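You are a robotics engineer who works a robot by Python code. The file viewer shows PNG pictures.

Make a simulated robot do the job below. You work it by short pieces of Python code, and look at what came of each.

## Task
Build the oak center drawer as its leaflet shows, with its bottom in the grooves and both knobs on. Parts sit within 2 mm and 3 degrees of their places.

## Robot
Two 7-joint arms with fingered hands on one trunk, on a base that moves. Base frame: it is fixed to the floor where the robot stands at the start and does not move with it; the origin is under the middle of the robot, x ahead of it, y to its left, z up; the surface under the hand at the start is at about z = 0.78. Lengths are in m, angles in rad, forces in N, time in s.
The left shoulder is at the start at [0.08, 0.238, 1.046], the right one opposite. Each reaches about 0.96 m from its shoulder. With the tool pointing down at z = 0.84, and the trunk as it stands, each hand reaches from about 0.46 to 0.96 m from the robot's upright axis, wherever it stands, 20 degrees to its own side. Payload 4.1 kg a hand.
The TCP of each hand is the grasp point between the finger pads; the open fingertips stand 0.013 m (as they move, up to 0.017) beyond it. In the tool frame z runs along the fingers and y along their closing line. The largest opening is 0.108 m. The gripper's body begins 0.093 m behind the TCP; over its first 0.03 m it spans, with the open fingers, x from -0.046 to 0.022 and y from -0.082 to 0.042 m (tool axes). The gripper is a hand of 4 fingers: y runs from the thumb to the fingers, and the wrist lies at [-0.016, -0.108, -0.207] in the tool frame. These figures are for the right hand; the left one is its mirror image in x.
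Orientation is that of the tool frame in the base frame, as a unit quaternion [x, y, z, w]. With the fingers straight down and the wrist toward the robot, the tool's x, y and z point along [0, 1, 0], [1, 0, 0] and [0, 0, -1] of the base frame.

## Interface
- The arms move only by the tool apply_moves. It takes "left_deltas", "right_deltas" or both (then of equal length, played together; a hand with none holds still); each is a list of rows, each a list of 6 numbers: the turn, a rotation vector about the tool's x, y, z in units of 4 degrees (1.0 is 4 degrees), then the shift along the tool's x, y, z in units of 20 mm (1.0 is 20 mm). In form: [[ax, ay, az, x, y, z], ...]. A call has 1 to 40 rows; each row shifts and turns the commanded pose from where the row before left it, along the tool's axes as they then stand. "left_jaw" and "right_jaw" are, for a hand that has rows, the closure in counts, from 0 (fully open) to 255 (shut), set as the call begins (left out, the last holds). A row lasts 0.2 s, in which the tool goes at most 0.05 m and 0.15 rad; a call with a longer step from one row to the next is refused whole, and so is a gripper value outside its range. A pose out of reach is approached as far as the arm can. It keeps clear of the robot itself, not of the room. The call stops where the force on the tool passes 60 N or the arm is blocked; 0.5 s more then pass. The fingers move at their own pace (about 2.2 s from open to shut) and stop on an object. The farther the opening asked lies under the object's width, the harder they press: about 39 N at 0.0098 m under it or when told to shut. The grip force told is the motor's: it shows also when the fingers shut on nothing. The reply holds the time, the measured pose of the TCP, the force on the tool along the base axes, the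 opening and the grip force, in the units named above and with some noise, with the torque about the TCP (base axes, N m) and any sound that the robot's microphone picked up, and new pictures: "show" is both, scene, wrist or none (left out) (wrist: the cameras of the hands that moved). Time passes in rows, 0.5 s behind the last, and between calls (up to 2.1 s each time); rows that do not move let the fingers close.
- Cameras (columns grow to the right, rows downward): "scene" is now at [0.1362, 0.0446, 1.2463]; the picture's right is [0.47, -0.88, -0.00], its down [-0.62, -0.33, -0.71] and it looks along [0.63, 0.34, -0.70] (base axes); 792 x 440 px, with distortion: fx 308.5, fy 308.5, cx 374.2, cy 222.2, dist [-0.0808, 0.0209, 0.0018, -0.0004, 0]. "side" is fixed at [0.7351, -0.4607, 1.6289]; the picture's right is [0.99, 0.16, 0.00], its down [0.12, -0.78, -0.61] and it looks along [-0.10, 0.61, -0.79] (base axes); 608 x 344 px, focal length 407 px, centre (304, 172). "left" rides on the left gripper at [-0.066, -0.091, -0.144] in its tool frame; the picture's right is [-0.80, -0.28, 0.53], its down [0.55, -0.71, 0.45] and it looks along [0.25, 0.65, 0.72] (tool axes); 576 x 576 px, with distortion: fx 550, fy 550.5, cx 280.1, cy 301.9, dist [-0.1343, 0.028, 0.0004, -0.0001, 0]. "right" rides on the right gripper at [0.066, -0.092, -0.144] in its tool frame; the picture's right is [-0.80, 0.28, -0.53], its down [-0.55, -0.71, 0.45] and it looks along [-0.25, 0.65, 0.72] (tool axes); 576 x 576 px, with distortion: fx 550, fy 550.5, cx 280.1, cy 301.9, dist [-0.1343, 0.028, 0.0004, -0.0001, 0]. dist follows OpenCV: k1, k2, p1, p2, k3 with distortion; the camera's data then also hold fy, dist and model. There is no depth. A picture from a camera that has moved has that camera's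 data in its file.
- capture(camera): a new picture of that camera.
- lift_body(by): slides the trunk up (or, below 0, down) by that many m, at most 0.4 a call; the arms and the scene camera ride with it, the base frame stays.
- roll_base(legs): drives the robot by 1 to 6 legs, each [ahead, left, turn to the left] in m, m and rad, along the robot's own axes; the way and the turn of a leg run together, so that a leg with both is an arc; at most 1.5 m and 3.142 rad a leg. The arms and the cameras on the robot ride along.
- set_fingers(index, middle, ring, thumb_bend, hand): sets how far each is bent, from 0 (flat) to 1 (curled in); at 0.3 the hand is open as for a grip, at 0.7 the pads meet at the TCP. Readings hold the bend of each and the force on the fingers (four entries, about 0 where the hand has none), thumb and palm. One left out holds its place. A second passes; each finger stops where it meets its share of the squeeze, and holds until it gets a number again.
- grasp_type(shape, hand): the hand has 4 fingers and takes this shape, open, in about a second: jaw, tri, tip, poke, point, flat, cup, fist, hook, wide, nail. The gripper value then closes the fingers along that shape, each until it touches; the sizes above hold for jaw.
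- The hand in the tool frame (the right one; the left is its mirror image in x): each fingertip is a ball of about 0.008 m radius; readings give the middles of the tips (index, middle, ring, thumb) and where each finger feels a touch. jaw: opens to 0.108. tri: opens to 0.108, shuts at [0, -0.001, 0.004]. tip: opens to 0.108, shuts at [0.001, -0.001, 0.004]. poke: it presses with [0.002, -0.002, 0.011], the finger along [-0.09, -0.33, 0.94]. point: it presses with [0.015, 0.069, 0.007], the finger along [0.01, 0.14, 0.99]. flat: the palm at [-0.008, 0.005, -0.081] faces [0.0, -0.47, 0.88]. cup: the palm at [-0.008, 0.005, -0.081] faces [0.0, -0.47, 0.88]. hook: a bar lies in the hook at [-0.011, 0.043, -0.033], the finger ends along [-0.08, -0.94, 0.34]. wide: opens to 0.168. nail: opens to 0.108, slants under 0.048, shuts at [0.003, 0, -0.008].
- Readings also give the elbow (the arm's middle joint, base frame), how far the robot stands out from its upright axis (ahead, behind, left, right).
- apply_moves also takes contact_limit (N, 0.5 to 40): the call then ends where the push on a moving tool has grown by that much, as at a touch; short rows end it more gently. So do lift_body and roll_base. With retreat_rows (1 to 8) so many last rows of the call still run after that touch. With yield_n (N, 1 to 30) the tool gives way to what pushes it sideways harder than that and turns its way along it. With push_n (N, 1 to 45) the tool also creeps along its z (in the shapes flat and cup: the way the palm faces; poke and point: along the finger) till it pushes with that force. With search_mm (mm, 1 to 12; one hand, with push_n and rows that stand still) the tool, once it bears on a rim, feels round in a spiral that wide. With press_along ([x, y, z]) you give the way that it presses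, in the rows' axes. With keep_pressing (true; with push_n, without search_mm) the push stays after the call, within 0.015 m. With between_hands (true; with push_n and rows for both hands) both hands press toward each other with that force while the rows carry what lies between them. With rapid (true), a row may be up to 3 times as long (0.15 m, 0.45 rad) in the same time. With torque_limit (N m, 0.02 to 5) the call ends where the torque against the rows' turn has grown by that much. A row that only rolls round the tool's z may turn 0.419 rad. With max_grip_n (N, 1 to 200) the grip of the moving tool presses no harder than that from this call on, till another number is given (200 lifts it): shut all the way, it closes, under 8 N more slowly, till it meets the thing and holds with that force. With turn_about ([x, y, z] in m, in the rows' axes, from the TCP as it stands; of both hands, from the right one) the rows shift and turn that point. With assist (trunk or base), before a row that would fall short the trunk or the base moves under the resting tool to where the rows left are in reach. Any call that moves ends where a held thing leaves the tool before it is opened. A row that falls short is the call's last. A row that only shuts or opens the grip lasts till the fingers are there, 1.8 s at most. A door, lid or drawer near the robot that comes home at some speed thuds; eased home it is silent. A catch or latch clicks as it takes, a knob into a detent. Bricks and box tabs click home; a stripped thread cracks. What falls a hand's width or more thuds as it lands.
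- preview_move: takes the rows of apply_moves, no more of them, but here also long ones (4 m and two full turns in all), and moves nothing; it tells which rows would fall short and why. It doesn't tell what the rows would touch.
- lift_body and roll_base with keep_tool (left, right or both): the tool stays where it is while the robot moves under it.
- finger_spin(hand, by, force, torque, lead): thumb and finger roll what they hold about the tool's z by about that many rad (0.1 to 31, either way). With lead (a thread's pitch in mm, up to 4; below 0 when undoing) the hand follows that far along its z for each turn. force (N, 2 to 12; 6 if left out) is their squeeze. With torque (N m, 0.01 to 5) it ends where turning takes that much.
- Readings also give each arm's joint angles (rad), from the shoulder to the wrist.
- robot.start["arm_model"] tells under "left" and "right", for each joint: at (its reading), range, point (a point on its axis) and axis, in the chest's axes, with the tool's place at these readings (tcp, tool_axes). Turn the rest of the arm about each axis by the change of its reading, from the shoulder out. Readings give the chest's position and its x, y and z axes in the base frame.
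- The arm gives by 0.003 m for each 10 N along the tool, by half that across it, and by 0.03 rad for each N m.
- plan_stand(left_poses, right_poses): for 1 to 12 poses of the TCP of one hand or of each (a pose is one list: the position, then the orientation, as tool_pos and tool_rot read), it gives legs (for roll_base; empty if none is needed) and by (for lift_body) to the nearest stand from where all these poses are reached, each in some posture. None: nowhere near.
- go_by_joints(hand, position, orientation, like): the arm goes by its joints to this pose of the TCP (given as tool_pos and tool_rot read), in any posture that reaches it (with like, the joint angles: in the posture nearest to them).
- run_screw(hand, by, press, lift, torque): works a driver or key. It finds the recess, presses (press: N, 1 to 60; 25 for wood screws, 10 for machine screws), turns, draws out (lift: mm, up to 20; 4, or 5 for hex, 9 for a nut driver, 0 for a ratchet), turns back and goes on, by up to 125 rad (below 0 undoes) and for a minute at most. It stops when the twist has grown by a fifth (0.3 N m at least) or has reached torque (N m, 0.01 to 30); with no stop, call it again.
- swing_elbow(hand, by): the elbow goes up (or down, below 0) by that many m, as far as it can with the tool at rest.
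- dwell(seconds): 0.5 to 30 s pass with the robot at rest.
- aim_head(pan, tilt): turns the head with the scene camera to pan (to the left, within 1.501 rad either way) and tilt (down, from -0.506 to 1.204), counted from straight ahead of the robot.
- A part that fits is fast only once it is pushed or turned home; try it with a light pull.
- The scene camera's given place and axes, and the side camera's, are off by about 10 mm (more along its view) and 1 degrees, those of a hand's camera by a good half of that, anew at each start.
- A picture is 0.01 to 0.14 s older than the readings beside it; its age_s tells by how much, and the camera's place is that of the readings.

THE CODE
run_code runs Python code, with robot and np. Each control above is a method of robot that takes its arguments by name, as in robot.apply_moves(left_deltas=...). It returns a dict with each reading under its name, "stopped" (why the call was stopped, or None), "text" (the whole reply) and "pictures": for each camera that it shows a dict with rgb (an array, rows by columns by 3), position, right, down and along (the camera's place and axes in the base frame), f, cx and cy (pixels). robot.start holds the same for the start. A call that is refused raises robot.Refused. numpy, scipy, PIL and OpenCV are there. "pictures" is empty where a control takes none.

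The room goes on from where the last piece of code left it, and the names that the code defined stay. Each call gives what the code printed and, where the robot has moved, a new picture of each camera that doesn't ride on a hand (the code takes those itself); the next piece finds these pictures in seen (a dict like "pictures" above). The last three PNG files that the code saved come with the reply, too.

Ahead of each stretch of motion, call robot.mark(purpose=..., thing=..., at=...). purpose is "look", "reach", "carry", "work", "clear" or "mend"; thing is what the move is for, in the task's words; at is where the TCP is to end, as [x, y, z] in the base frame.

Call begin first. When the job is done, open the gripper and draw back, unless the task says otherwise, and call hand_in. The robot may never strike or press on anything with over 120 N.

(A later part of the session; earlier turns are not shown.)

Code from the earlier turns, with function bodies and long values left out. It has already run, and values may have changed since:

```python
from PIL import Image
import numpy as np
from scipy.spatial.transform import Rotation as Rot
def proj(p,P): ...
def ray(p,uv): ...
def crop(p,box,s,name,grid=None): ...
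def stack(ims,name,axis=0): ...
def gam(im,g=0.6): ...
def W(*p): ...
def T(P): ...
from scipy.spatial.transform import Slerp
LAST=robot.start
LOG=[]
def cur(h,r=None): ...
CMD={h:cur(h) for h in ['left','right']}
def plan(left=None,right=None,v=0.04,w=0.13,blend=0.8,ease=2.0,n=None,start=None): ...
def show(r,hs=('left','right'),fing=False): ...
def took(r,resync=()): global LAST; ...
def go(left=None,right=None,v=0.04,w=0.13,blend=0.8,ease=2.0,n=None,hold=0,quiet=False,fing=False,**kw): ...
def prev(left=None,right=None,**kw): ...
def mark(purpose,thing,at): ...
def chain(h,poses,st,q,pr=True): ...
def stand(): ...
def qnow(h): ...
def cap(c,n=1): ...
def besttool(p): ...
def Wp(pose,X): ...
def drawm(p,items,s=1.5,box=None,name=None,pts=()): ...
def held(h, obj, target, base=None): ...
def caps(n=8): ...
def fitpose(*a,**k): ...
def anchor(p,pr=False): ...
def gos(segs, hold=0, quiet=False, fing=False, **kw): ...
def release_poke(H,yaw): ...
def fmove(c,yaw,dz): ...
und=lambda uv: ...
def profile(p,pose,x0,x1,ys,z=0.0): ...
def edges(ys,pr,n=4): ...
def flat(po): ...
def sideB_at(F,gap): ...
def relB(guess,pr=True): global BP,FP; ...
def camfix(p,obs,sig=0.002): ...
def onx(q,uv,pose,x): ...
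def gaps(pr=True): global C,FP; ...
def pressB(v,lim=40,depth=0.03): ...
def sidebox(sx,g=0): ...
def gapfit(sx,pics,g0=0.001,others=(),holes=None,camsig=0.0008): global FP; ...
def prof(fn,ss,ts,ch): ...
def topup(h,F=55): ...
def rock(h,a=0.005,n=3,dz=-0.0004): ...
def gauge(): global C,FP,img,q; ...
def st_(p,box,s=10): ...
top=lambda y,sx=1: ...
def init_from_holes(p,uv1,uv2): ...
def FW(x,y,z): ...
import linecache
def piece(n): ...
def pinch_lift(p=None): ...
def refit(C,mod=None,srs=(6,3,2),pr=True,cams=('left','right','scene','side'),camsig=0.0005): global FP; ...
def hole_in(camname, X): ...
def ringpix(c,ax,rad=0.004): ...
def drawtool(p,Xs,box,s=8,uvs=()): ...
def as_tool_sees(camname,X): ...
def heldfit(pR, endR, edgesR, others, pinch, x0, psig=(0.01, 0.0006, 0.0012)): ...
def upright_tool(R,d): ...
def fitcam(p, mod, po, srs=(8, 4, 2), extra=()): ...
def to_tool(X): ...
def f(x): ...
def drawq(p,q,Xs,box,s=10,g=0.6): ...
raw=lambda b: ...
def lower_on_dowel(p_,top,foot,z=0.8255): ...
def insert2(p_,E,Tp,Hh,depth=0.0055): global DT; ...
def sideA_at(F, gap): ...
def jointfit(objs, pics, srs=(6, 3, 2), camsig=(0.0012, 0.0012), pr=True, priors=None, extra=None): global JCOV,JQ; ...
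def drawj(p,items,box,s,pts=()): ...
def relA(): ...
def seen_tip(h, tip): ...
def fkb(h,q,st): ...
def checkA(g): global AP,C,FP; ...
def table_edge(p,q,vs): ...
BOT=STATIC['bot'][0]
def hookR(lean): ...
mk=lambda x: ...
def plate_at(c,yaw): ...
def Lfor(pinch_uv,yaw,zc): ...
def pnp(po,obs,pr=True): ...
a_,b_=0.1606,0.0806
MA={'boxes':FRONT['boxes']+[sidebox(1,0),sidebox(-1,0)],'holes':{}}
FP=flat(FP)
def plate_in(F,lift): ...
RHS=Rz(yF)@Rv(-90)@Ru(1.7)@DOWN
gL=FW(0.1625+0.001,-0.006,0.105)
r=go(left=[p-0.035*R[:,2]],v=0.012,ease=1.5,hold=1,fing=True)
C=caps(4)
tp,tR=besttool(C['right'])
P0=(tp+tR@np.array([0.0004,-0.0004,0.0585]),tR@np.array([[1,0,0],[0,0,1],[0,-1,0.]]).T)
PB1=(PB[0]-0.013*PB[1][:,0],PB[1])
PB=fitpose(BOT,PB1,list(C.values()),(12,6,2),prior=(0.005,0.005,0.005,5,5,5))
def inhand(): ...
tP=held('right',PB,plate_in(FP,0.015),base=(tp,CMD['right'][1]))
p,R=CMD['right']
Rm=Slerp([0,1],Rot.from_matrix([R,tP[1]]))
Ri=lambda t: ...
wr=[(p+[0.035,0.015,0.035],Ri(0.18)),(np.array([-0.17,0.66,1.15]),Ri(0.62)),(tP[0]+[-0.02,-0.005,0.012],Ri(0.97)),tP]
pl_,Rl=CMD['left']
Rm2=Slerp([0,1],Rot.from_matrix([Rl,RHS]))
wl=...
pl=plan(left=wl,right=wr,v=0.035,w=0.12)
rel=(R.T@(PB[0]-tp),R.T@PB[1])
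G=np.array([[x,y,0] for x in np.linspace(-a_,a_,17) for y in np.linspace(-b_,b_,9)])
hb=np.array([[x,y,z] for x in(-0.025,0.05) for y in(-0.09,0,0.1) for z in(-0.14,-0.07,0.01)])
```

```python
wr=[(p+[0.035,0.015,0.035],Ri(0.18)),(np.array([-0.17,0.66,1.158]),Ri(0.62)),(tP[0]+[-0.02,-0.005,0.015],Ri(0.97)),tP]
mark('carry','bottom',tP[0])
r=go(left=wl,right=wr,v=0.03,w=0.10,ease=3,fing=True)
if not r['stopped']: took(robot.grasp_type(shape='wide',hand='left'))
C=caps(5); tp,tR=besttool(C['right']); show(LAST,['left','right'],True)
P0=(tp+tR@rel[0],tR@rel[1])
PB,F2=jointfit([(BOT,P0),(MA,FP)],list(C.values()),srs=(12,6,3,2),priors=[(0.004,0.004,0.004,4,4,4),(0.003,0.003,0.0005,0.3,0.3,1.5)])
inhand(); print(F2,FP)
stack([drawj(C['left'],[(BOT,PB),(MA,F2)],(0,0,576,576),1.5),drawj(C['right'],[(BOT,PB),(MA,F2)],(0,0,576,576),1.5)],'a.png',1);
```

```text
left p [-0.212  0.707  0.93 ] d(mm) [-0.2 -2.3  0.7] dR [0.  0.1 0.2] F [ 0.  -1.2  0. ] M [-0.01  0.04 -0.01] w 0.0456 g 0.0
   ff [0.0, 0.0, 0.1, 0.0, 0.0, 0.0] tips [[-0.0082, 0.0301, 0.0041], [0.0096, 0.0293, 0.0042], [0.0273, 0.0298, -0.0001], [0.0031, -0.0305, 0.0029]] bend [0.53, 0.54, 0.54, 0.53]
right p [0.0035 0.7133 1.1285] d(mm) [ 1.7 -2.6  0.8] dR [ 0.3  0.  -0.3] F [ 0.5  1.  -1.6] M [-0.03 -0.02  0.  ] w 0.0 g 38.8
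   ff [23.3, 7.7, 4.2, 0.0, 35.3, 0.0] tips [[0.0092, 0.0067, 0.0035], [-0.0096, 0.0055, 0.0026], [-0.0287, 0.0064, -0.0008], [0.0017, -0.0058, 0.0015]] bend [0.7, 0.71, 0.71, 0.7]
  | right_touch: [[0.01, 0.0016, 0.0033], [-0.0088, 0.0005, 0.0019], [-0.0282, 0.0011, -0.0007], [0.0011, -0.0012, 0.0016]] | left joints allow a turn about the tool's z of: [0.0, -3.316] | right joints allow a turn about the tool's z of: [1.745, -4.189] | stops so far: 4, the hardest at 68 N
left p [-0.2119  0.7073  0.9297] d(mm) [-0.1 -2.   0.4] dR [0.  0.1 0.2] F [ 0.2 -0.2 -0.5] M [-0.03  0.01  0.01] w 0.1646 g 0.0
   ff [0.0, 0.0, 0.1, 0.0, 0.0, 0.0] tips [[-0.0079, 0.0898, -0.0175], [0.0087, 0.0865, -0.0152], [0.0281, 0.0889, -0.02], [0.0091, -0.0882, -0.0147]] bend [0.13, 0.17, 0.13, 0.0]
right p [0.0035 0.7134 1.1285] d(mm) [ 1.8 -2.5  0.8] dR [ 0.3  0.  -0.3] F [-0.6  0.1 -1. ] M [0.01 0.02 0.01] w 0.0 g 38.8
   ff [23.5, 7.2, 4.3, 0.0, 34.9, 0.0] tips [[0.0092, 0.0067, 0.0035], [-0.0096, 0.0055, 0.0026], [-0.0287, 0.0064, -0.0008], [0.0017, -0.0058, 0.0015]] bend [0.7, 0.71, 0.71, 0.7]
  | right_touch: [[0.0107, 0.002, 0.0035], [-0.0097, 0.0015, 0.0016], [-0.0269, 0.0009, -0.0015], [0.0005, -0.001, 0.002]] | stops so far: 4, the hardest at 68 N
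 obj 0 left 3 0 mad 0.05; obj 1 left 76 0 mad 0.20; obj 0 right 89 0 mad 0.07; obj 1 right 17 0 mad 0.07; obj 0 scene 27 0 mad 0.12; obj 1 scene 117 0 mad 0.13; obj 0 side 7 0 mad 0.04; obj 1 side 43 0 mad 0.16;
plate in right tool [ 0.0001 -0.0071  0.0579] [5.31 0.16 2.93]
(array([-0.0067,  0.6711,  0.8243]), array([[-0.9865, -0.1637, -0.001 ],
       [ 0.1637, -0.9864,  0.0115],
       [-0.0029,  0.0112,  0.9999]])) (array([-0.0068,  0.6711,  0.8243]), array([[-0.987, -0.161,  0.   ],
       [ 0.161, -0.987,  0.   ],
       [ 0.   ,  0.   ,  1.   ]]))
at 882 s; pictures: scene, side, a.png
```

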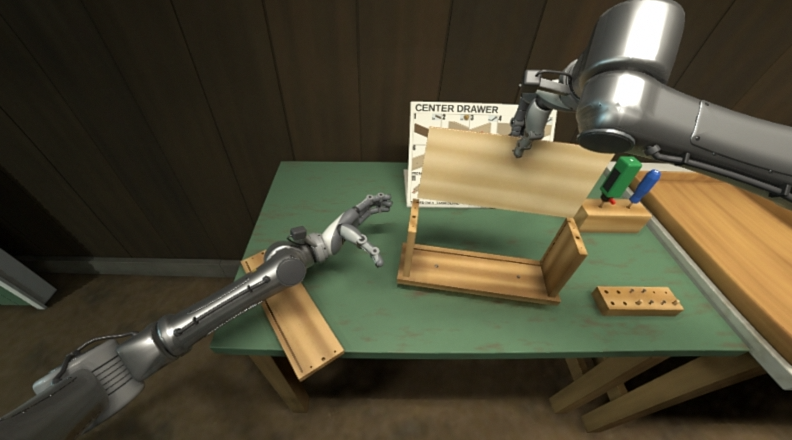

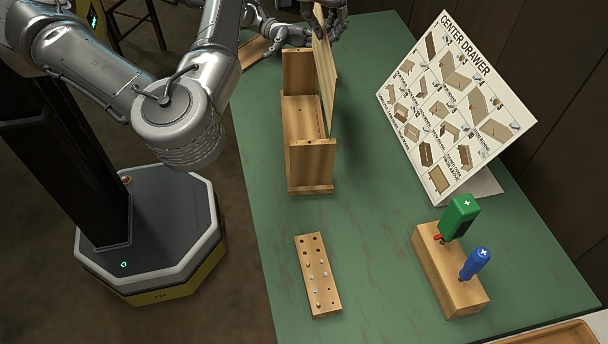

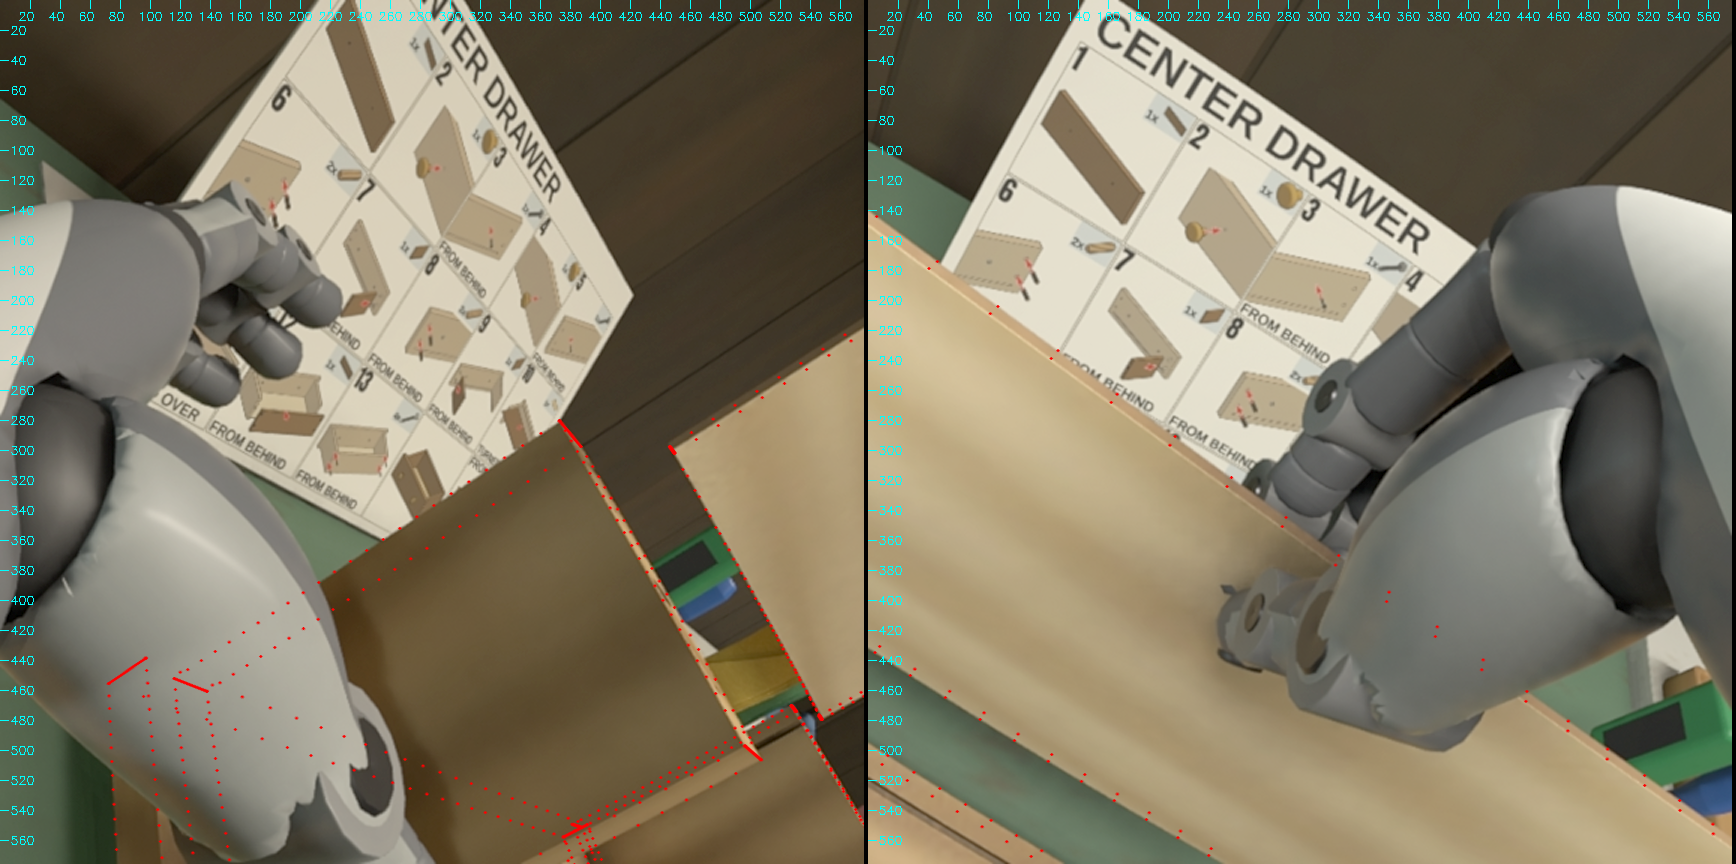

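```python
last=None
for i,r in enumerate(LOG):
    for h in('left','right'):
        if r.get(h+'_shape')=='wide':
            key=(h,round(r[h+'_grip_width'],3),round(r[h+'_grasp_force']/5))
            if key!=last: print(i,r['t'],h,r[h+'_grip_width'],r[h+'_grasp_force'],r[h+'_fingertips'],r[h+'_finger forces'])
            last=key
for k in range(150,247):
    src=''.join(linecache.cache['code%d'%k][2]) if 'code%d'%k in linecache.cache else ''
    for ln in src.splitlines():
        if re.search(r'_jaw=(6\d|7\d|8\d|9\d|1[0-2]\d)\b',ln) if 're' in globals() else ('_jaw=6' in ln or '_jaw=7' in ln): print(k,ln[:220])
```

```text
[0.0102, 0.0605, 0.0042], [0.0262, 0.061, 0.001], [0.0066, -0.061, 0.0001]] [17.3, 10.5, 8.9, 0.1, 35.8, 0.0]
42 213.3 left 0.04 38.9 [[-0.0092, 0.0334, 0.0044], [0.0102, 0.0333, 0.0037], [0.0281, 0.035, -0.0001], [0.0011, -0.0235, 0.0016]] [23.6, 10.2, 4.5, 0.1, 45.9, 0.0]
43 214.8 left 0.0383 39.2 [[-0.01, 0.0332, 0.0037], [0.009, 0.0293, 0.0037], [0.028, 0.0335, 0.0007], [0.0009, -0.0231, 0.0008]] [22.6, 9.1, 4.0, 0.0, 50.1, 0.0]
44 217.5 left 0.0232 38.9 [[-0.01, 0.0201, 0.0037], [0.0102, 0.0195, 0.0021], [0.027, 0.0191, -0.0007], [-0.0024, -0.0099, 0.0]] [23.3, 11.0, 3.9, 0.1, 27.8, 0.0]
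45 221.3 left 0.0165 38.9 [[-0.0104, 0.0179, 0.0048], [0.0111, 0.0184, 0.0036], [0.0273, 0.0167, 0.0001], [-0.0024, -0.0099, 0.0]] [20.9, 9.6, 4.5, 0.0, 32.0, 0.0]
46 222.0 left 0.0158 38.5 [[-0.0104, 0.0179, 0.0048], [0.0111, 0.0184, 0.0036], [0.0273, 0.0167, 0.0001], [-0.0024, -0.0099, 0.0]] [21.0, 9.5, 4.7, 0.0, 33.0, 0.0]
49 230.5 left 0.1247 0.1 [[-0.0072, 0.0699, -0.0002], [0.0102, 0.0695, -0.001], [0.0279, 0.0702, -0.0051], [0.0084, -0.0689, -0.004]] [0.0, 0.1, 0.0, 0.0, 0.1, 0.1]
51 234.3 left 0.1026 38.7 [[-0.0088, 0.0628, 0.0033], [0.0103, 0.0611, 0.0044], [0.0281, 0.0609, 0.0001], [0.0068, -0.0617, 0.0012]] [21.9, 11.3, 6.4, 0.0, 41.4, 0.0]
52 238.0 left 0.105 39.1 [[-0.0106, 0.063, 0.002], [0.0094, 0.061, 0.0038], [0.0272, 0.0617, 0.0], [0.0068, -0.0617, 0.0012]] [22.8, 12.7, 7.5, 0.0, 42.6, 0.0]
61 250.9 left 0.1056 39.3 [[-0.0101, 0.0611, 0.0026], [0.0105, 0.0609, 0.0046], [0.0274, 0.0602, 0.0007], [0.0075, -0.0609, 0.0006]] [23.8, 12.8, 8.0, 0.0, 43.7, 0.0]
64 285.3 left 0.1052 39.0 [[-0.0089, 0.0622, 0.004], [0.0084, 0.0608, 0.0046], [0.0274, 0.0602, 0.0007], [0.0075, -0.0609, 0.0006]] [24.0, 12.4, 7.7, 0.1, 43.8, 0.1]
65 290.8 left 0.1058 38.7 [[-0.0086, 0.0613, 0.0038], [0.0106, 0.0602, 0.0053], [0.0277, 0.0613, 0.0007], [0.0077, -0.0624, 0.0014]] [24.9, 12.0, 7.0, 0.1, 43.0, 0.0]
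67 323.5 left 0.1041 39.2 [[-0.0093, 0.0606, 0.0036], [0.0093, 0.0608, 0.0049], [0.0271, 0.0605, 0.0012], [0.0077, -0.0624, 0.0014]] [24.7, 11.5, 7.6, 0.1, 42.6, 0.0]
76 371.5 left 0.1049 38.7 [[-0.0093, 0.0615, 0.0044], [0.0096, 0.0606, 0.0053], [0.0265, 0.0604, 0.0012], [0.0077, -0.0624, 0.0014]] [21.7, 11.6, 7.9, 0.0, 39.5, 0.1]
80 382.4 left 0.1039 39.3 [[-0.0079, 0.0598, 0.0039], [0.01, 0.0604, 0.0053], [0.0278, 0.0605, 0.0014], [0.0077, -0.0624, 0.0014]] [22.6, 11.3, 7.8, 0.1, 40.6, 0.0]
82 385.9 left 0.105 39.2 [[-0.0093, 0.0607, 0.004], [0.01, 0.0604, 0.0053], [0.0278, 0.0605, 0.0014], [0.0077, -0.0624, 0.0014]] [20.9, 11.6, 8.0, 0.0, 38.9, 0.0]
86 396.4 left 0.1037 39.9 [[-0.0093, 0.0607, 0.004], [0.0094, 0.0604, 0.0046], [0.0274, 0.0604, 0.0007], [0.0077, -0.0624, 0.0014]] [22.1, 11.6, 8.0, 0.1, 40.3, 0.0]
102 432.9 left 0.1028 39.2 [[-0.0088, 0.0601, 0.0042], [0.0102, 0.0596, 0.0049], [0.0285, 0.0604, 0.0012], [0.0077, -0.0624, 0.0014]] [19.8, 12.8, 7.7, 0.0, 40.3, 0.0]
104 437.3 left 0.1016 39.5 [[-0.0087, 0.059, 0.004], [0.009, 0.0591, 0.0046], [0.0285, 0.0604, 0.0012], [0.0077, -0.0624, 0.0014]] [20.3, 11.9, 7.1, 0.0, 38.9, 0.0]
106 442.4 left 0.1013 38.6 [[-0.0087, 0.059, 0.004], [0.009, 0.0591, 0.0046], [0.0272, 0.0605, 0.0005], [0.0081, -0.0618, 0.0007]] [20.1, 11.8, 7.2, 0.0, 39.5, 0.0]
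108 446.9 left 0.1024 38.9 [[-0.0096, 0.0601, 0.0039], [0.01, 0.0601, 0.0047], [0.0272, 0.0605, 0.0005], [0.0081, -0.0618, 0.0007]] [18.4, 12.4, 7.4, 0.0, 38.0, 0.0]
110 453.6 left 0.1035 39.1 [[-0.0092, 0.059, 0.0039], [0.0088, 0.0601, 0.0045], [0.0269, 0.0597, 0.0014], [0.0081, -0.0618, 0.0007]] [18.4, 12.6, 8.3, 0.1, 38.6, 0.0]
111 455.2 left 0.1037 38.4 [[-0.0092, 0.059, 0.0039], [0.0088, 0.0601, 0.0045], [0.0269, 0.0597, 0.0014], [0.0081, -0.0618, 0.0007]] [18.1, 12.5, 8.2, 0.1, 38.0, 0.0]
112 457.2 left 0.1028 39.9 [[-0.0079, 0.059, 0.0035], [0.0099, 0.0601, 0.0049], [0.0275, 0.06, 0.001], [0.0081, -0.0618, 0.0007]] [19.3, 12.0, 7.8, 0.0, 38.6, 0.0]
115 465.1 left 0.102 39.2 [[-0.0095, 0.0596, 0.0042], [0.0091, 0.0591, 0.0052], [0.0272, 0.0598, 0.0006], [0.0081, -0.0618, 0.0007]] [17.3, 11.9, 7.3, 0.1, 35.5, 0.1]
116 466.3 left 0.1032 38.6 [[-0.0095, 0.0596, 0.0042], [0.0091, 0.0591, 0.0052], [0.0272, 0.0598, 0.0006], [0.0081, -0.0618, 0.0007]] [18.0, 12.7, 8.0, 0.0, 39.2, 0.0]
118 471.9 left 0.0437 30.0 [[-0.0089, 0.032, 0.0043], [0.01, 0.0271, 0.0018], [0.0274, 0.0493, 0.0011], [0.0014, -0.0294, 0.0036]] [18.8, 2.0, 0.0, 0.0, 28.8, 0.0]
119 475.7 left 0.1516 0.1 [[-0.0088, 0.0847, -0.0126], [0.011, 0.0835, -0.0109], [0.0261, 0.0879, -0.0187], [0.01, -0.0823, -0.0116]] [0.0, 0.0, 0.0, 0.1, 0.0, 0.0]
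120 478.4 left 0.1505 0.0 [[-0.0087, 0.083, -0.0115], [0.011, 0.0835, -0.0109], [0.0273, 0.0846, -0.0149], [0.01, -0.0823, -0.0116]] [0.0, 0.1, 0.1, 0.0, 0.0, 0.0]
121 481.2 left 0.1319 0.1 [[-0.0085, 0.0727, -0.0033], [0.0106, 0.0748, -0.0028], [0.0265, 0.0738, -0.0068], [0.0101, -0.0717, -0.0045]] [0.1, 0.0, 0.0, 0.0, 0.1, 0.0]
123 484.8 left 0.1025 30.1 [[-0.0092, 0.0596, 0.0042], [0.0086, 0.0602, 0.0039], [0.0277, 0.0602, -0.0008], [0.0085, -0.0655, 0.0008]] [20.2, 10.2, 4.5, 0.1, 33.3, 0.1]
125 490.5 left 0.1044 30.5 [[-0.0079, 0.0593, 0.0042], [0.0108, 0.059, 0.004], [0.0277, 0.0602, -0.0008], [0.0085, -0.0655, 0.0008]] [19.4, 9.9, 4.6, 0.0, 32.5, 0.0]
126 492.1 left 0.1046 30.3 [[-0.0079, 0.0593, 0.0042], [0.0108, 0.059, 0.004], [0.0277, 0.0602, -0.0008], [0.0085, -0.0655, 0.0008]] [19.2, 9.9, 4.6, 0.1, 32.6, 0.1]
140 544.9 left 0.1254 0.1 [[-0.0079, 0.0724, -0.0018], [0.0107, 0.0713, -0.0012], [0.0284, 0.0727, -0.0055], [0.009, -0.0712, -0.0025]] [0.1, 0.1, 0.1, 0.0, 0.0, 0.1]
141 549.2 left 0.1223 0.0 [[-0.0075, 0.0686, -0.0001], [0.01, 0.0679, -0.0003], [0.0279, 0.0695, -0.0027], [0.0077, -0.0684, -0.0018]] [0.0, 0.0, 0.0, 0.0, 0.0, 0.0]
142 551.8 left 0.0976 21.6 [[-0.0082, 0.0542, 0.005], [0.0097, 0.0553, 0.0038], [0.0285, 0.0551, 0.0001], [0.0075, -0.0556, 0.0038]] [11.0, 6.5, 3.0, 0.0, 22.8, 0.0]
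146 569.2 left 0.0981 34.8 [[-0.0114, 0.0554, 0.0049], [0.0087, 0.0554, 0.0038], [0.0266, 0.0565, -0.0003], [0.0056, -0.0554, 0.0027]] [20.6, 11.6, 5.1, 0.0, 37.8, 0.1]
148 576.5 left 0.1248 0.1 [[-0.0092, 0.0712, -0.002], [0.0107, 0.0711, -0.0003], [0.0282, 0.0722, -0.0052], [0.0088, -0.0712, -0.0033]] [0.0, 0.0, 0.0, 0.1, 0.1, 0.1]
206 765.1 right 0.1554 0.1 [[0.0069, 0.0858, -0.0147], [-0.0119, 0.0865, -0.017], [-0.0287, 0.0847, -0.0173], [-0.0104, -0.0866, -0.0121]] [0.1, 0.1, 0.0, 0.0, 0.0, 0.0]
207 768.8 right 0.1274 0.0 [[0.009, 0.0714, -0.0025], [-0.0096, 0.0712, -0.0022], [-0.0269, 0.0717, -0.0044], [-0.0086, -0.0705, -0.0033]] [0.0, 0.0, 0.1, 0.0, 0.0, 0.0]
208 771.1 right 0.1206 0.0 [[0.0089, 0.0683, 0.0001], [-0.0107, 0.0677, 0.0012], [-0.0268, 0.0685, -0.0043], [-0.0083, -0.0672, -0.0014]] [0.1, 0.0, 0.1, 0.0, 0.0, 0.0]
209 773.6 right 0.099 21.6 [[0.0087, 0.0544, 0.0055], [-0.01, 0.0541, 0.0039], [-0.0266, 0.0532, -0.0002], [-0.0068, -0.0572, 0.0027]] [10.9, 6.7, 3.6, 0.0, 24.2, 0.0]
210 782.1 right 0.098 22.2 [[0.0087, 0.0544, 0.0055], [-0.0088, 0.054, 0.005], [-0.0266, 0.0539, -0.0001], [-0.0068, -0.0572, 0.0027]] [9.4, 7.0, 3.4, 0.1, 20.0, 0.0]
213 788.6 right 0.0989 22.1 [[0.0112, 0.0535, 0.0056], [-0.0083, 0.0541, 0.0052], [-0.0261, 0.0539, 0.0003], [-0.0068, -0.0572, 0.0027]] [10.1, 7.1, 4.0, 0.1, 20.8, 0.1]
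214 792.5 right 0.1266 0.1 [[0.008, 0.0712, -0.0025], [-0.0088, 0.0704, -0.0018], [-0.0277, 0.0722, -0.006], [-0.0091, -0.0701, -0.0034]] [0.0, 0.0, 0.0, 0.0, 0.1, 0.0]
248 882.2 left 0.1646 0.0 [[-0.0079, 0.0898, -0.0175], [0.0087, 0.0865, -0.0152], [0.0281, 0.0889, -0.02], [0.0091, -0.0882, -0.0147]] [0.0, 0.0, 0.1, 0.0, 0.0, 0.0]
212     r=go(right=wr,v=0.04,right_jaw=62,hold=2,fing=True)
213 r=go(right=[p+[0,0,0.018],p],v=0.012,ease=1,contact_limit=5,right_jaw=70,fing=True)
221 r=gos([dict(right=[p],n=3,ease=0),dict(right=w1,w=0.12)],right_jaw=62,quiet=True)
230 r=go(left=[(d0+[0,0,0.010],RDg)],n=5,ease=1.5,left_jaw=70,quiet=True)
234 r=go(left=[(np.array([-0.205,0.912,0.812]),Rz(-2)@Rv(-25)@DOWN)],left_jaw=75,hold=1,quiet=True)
at 882 s; pictures: none, as the robot has not moved
```

```python
lp,lR=besttool(C['left']); print(lp,CMD['left'][0],cur('left')[0])
gLv=T(Wp(F2,(0.1625+0.0025,-0.0065,0.105))); gL=gLv+(CMD['left'][0]-lp)*0.7; print(gLv,gL)
mark('reach','side B',gL)
r=go(left=[gL],v=0.012,ease=1.5,hold=1,left_jaw=62,contact_limit=4,fing=True)
c=cap('left',3); anchor(c); s_=cap('scene',3); anchor(s_)
F3,=jointfit([(MA,F2)],[c,s_],priors=[(0.002,0.002,0.0005,0.3,0.3,1.)])
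lp,lR=besttool(c); print('B centre in tool',lR.T@(T(Wp(F3,(0.1625,-0.0065,0.105)))-lp), np.degrees(Rot.from_matrix(RHS.T@lR).as_rotvec()))
Image.fromarray(drawj(c,[(BOT,PB),(MA,F3)],(0,0,576,576),1.8)).save('a.png')
```

```text
[-0.2106  0.7081  0.9308] [-0.2118  0.7093  0.9293] [-0.2119  0.7073  0.9297]
[-0.1685  0.7057  0.9287] [-0.1694  0.7065  0.9276]
left p [-0.1687  0.7055  0.9277] d(mm) [ 0.7 -1.   0.1] dR [0.  0.1 0.2] F [ 0.6  0.1 -0.8] M [ 0.01 -0.01  0.01] w 0.127 g 0.0
   ff [0.0, 0.0, 0.0, 0.0, 0.0, 0.0] tips [[-0.0081, 0.0716, -0.0023], [0.01, 0.0717, -0.0012], [0.0269, 0.0725, -0.0069], [0.0085, -0.0717, -0.0048]] bend [0.26, 0.26, 0.24, 0.02]
  | right_touch: [[0.0095, 0.0017, 0.0042], [-0.01, 0.0008, 0.0029], [-0.0275, 0.0015, -0.0019], [0.0008, -0.0005, 0.0021]] | left joints allow a turn about the tool's z of: [0.0, -3.142] | stops so far: 4, the hardest at 68 N
 obj 0 left 135 0 mad 0.14; obj 0 scene 116 0 mad 0.14;
B centre in tool [ 0.0001 -0.0012  0.002 ] [-0.1886  0.1587  0.0049]
at 885 s; pictures: scene, side, a.png
```

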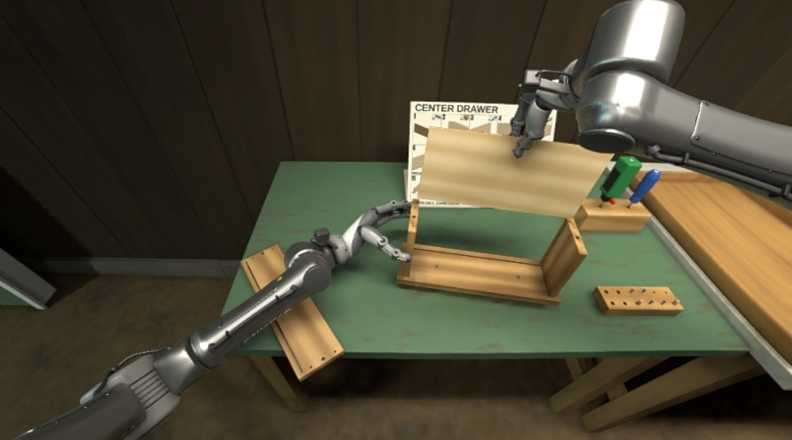

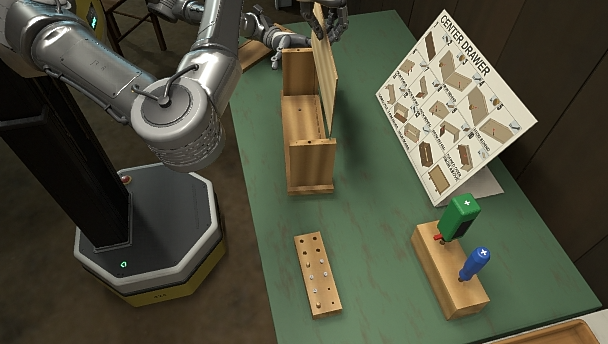

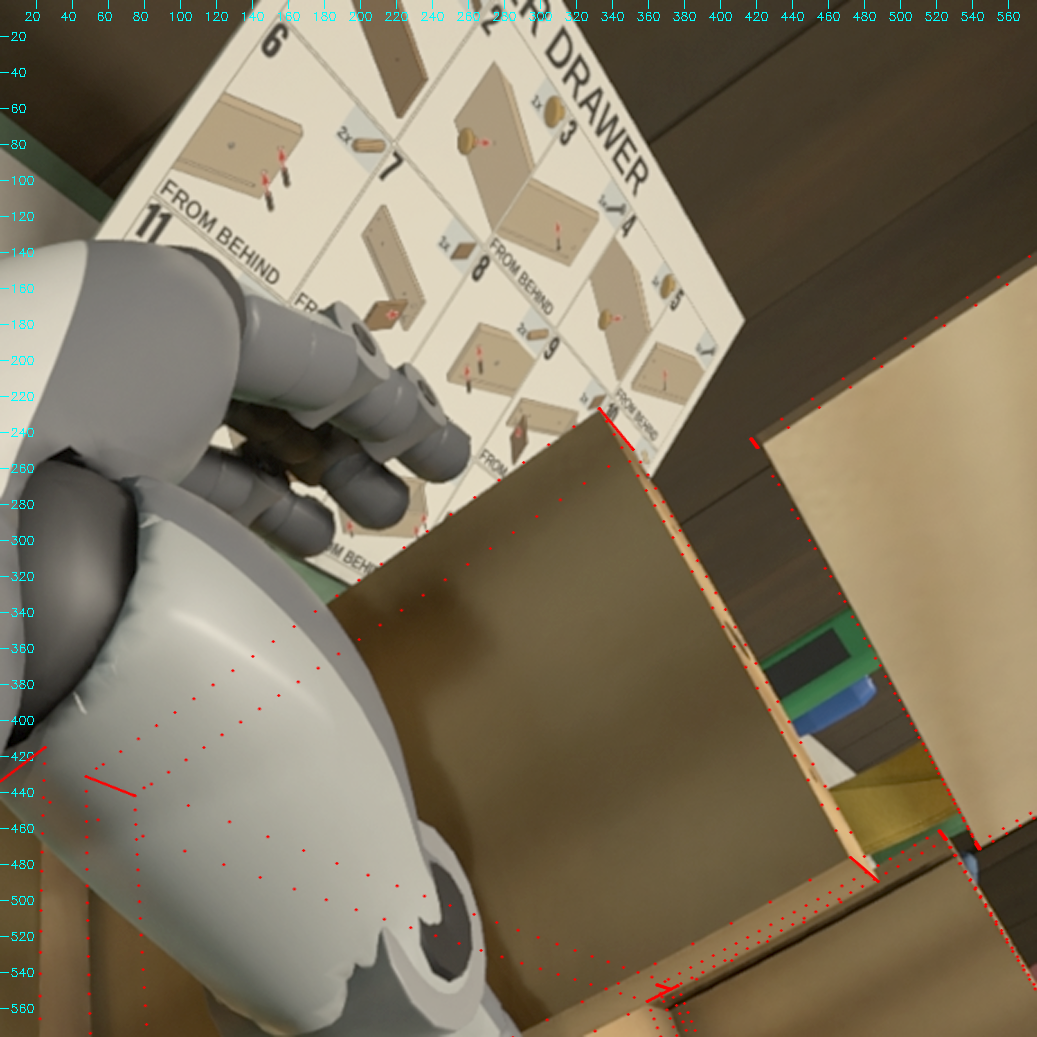

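```python
p,R=CMD['left']
r=go(left=[p+R@[0,-0.0009,-0.001]],n=2,ease=0,hold=5,left_jaw=255,max_grip_n=26,fing=True)
C=caps(8); tp,tR=besttool(C['right'])
PB,F3=jointfit([(BOT,PB),(MA,F3)],list(C.values()),srs=(8,4,2),priors=[(0.003,0.003,0.003,2,2,2),(0.002,0.002,0.0005,0.5,0.5,1.)])
inhand()
def inF(X,F=None): F=F or F3; return (np.array(X)-F[0])@F[1]
print('corners in box frame',[inF(T(Wp(PB,(x,b_,-0.0013)))).round(4) for x in(-a_,a_)],[inF(T(Wp(PB,(x,-b_,-0.0013)))).round(4) for x in(-a_,a_)]); print(F3)
stack([gam(crop(C['side'],(275,0,355,200),5,None,10),0.8),gam(crop(C['scene'],(395,180,445,250),14,None,10),0.8),gam(crop(C['scene'],(550,195,600,265),14,None,10),0.8)],'a.png',1)
stack([gam(crop(C['left'],(310,200,450,320),7,None,10),0.6),gam(crop(C['left'],(440,420,576,540),7,None,10),0.6)],'b.png',1);
```

```text
left p [-0.1695  0.7067  0.9288] d(mm) [1.  0.9 1.2] dR [-0.3  0.3  0.2] F [ 2.9 -0.8  0.6] M [-0.06 -0.03  0.03] w 0.0964 g 26.2
   ff [14.5, 7.4, 3.7, 0.0, 25.5, 0.0] tips [[-0.0088, 0.0551, 0.0034], [0.0097, 0.0558, 0.0034], [0.0272, 0.055, 0.0003], [0.0067, -0.0555, 0.0025]] bend [0.35, 0.35, 0.35, 0.34]
  | left_mean force: [0.68, -1.99, 0.51] | left_touch: [[-0.0083, 0.05, 0.0001], [0.0092, 0.0499, 0.0041], [0.0269, 0.0504, 0.0002], [0.0063, -0.0507, -0.0035]] | right_mean force: [-0.22, -0.08, -1.13] | right_touch: [[0.009, 0.0022, 0.0038], [-0.0084, 0.0012, 0.0021], [-0.0269, 0.0013, -0.0002], [0.0006, -0.0006, 0.0019]] | left joints allow a turn about the tool's z of: [0.0, -3.142] | stops so far: 4, the hardest at 68 N
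 obj 0 left 28 0 mad 0.04; obj 1 left 128 0 mad 0.14; obj 0 right 91 0 mad 0.08; obj 1 right 16 0 mad 0.06; obj 0 scene 26 0 mad 0.19; obj 1 scene 114 0 mad 0.14; obj 0 side 8 0 mad 0.23; obj 1 side 41 0 mad 0.13;
plate in right tool [ 0.0007 -0.0075  0.058 ] [5.47 0.32 2.6 ]
corners in box frame [array([-0.1594, -0.0448,  0.1605]), array([ 0.1613, -0.0333,  0.1723])] [array([-0.1653, -0.0461,  0.3216]), array([ 0.1555, -0.0345,  0.3334])]
(array([-0.007 ,  0.671 ,  0.8241]), array([[-0.9867, -0.1626, -0.001 ],
       [ 0.1626, -0.9867,  0.0094],
       [-0.0025,  0.0091,  1.    ]]))
at 888 s; pictures: scene, side, a.png, b.png
```

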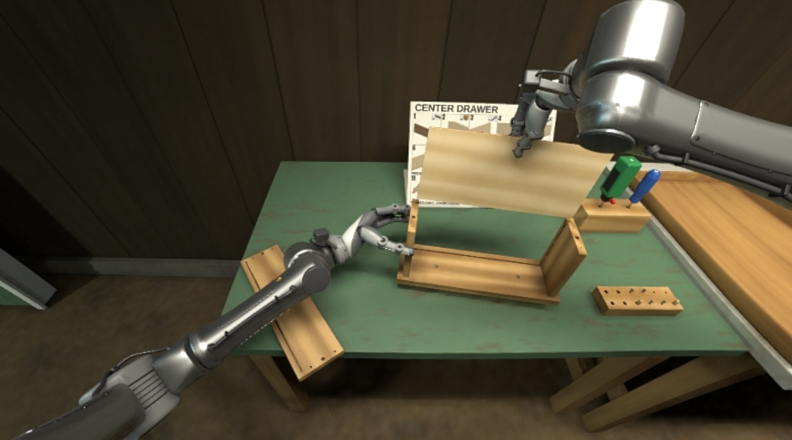

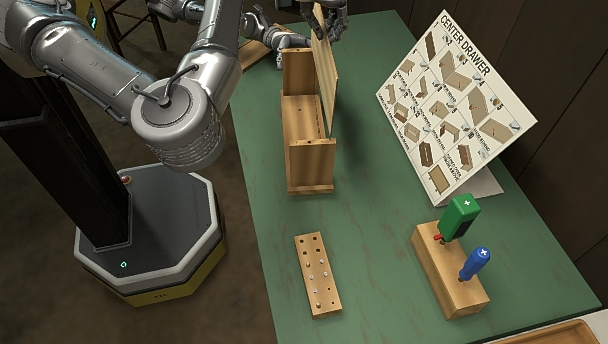

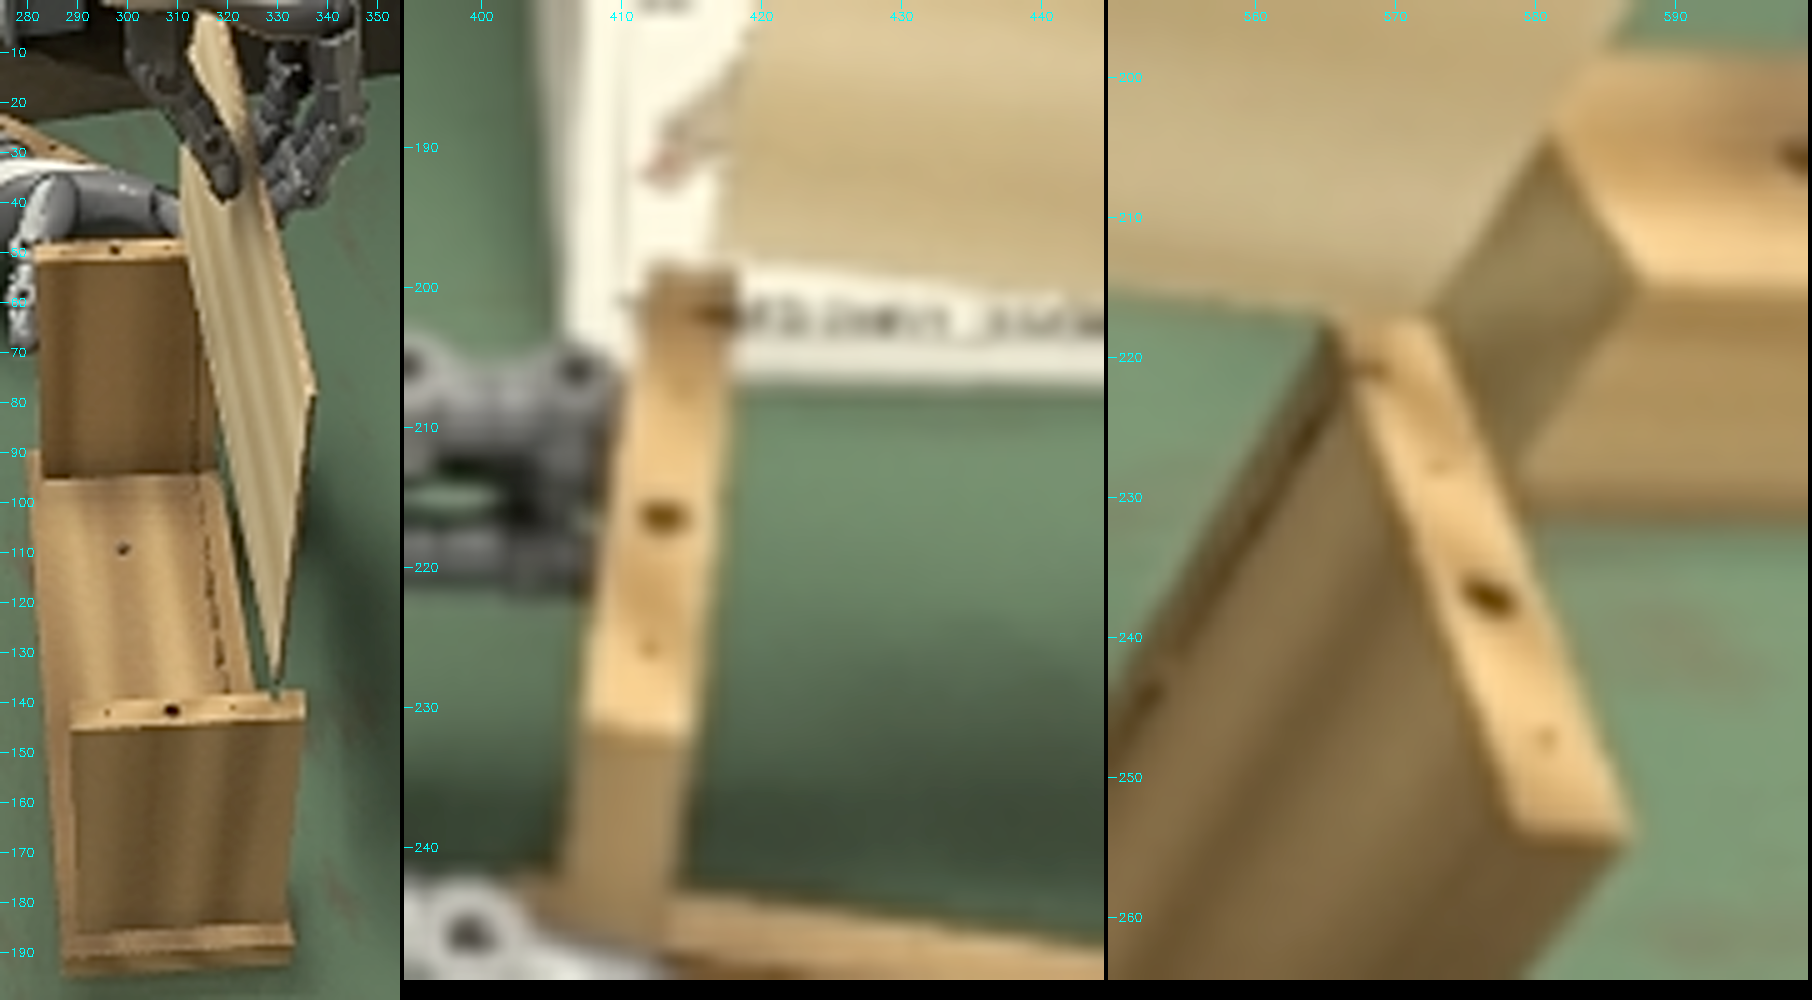

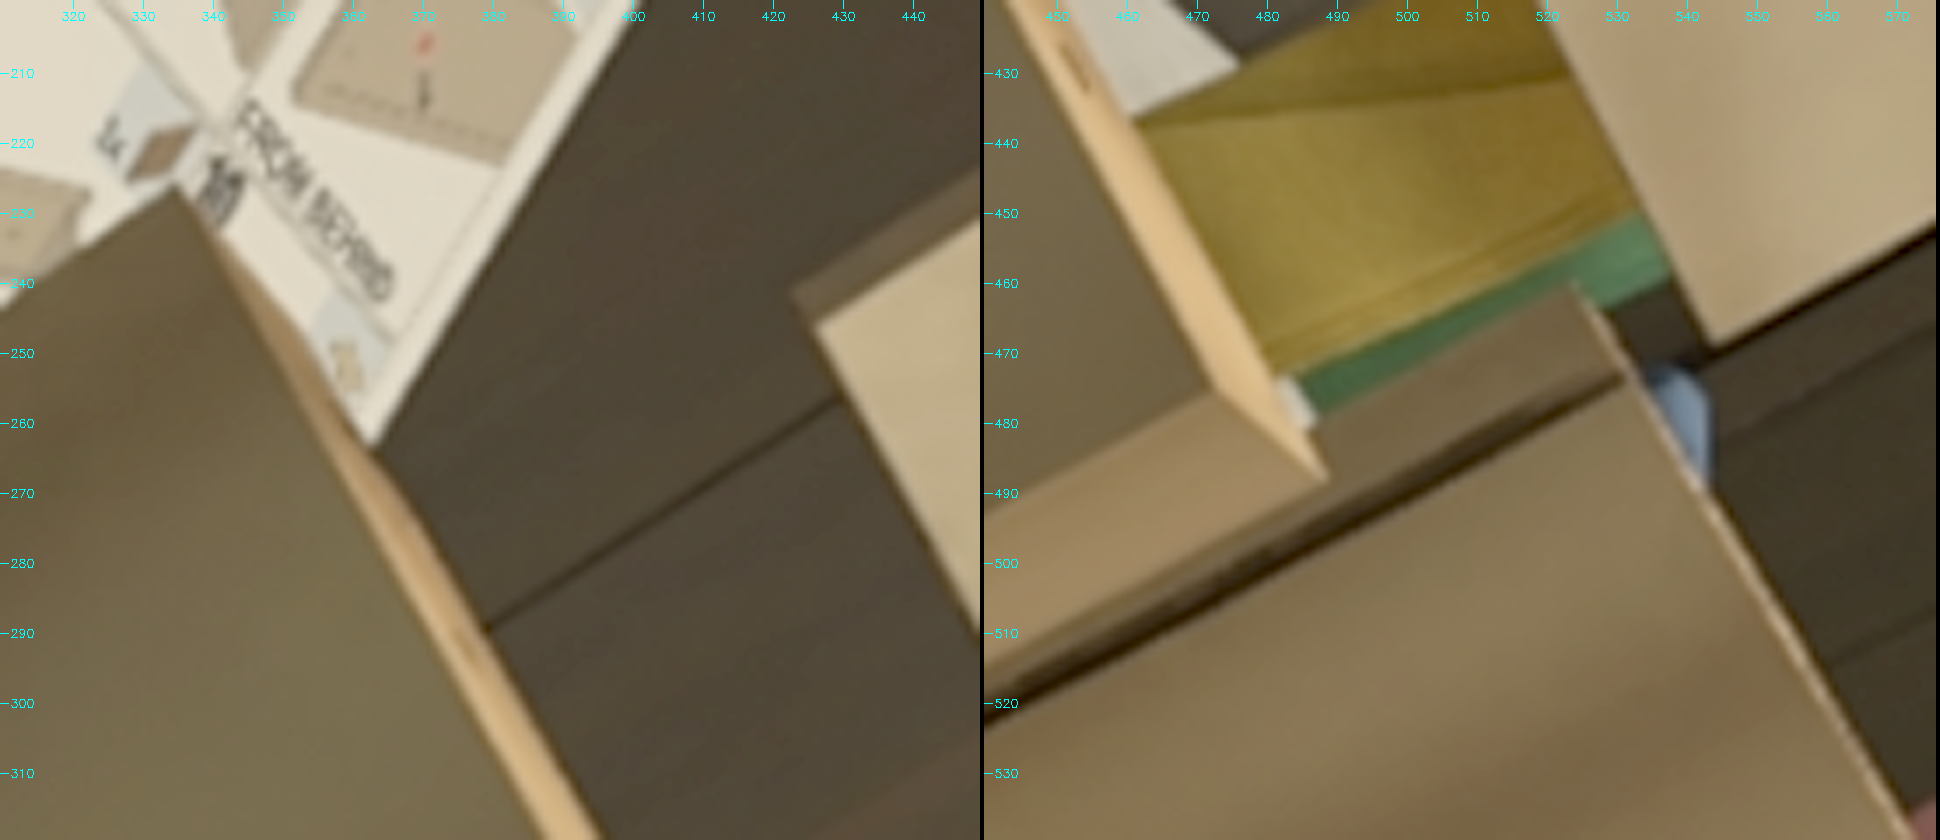

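```python
from scipy.ndimage import map_coordinates
def prof(p,Xs):
    uv=proj(JQ[p['name']],W(np.array(Xs))); g=p['rgb'].astype(float).mean(2)
    return map_coordinates(g,[uv[:,1],uv[:,0]],order=3)
ys=np.arange(-0.062,-0.034,0.0005)
pr_=np.mean([prof(C['left'],T(Wp(F3,np.array([[-0.155,y,z] for y in ys])))) for z in np.linspace(0.130,0.147,12)],0)
print('A top',[(round(y*1000,1),int(v)) for y,v in zip(ys,pr_)])
pr_=np.mean([prof(C['left'],T(Wp(F3,np.array([[-0.155,y,z] for y in ys])))) for z in np.linspace(0.03,0.06,12)],0)
print('A low',[(round(y*1000,1),int(v)) for y,v in zip(ys,pr_)])
def hitx(p,uv,ax,val,F=None):
    F=F or F3; q=JQ[p['name']]; o=inF(T(q['position']),F); d=F[1].T@T(ray(q,np.array(uv,float))[0]); return o+d*(val-o[ax])/d[ax]
print('plate A corner',hitx(C['left'],(543.8,468.8),0,-0.1594),'A top far corner',hitx(C['left'],(523.5,460),0,-0.155))
print('plate B corner light',hitx(C['left'],(425.6,245.7),0,0.1613),'raw',hitx(C['left'],(421.8,241.3),0,0.1613))
print('B far top outer',hitx(C['left'],(334.5,225.3),0,0.17),'B near top outer',hitx(C['left'],(471.8,475),0,0.17),'B near top inner',hitx(C['left'],(488.3,488.3),0,0.155),'cam',inF(T(JQ['left']['position'])))
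gp=[T(Wp(F3,(x,y,0.1505))) for x in(0.155,0.161,-0.155,-0.161) for y in(-0.0468,-0.0432)]
stack([drawj(C['left'],[(BOT,PB)],(330,220,400,290),13,gp),drawj(C['left'],[(BOT,PB)],(500,440,570,510),13,gp)],'a.png',1);
```

```text
A top [(np.float64(-62.0), 68), (np.float64(-61.5), 64), (np.float64(-61.0), 55), (np.float64(-60.5), 44), (np.float64(-60.0), 37), (np.float64(-59.5), 35), (np.float64(-59.0), 36), (np.float64(-58.5), 36), (np.float64(-58.0), 37), (np.float64(-57.5), 38), (np.float64(-57.0), 41), (np.float64(-56.5), 46), (np.float64(-56.0), 49), (np.float64(-55.5), 49), (np.float64(-55.0), 48), (np.float64(-54.5), 48), (np.float64(-54.0), 48), (np.float64(-53.5), 48), (np.float64(-53.0), 48), (np.float64(-52.5), 48), (np.float64(-52.0), 49), (np.float64(-51.5), 49), (np.float64(-51.0), 50), (np.float64(-50.5), 50), (np.float64(-50.0), 50), (np.float64(-49.5), 51), (np.float64(-49.0), 51), (np.float64(-48.5), 52), (np.float64(-48.0), 52), (np.float64(-47.5), 47), (np.float64(-47.0), 37), (np.float64(-46.5), 30), (np.float64(-46.0), 26), (np.float64(-45.5), 23), (np.float64(-45.0), 17), (np.float64(-44.5), 12), (np.float64(-44.0), 15), (np.float64(-43.5), 29), (np.float64(-43.0), 48), (np.float64(-42.5), 59), (np.float64(-42.0), 62), (np.float64(-41.5), 61), (np.float64(-41.0), 61), (np.float64(-40.5), 62), (np.float64(-40.0), 63), (np.float64(-39.5), 63), (np.float64(-39.0), 64), (np.float64(-38.5), 64), (np.float64(-38.0), 64), (np.float64(-37.5), 65), (np.float64(-37.0), 65), (np.float64(-36.5), 65), (np.float64(-36.0), 66), (np.float64(-35.5), 66), (np.float64(-35.0), 66), (np.float64(-34.5), 67)]
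A low [(np.float64(-62.0), 78), (np.float64(-61.5), 79), (np.float64(-61.0), 80), (np.float64(-60.5), 80), (np.float64(-60.0), 81), (np.float64(-59.5), 81), (np.float64(-59.0), 82), (np.float64(-58.5), 83), (np.float64(-58.0), 83), (np.float64(-57.5), 84), (np.float64(-57.0), 85), (np.float64(-56.5), 85), (np.float64(-56.0), 85), (np.float64(-55.5), 85), (np.float64(-55.0), 85), (np.float64(-54.5), 86), (np.float64(-54.0), 86), (np.float64(-53.5), 86), (np.float64(-53.0), 86), (np.float64(-52.5), 85), (np.float64(-52.0), 85), (np.float64(-51.5), 83), (np.float64(-51.0), 78), (np.float64(-50.5), 68), (np.float64(-50.0), 56), (np.float64(-49.5), 49), (np.float64(-49.0), 48), (np.float64(-48.5), 49), (np.float64(-48.0), 47), (np.float64(-47.5), 39), (np.float64(-47.0), 28), (np.float64(-46.5), 20), (np.float64(-46.0), 17), (np.float64(-45.5), 12), (np.float64(-45.0), 7), (np.float64(-44.5), 5), (np.float64(-44.0), 12), (np.float64(-43.5), 28), (np.float64(-43.0), 43), (np.float64(-42.5), 50), (np.float64(-42.0), 50), (np.float64(-41.5), 50), (np.float64(-41.0), 50), (np.float64(-40.5), 50), (np.float64(-40.0), 51), (np.float64(-39.5), 51), (np.float64(-39.0), 52), (np.float64(-38.5), 52), (np.float64(-38.0), 53), (np.float64(-37.5), 54), (np.float64(-37.0), 55), (np.float64(-36.5), 56), (np.float64(-36.0), 56), (np.float64(-35.5), 57), (np.float64(-35.0), 58), (np.float64(-34.5), 58)]
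plate A corner [-0.1594 -0.0436  0.1605] A top far corner [-0.155  -0.0562  0.1506]
plate B corner light [ 0.1613 -0.0323  0.1725] raw [ 0.1613 -0.0348  0.1723]
B far top outer [ 0.17   -0.0566  0.1504] B near top outer [0.17   0.0437 0.1502] B near top inner [0.155  0.0438 0.1505] cam [0.3047 0.0892 0.1676]
at 888 s; pictures: a.png
```

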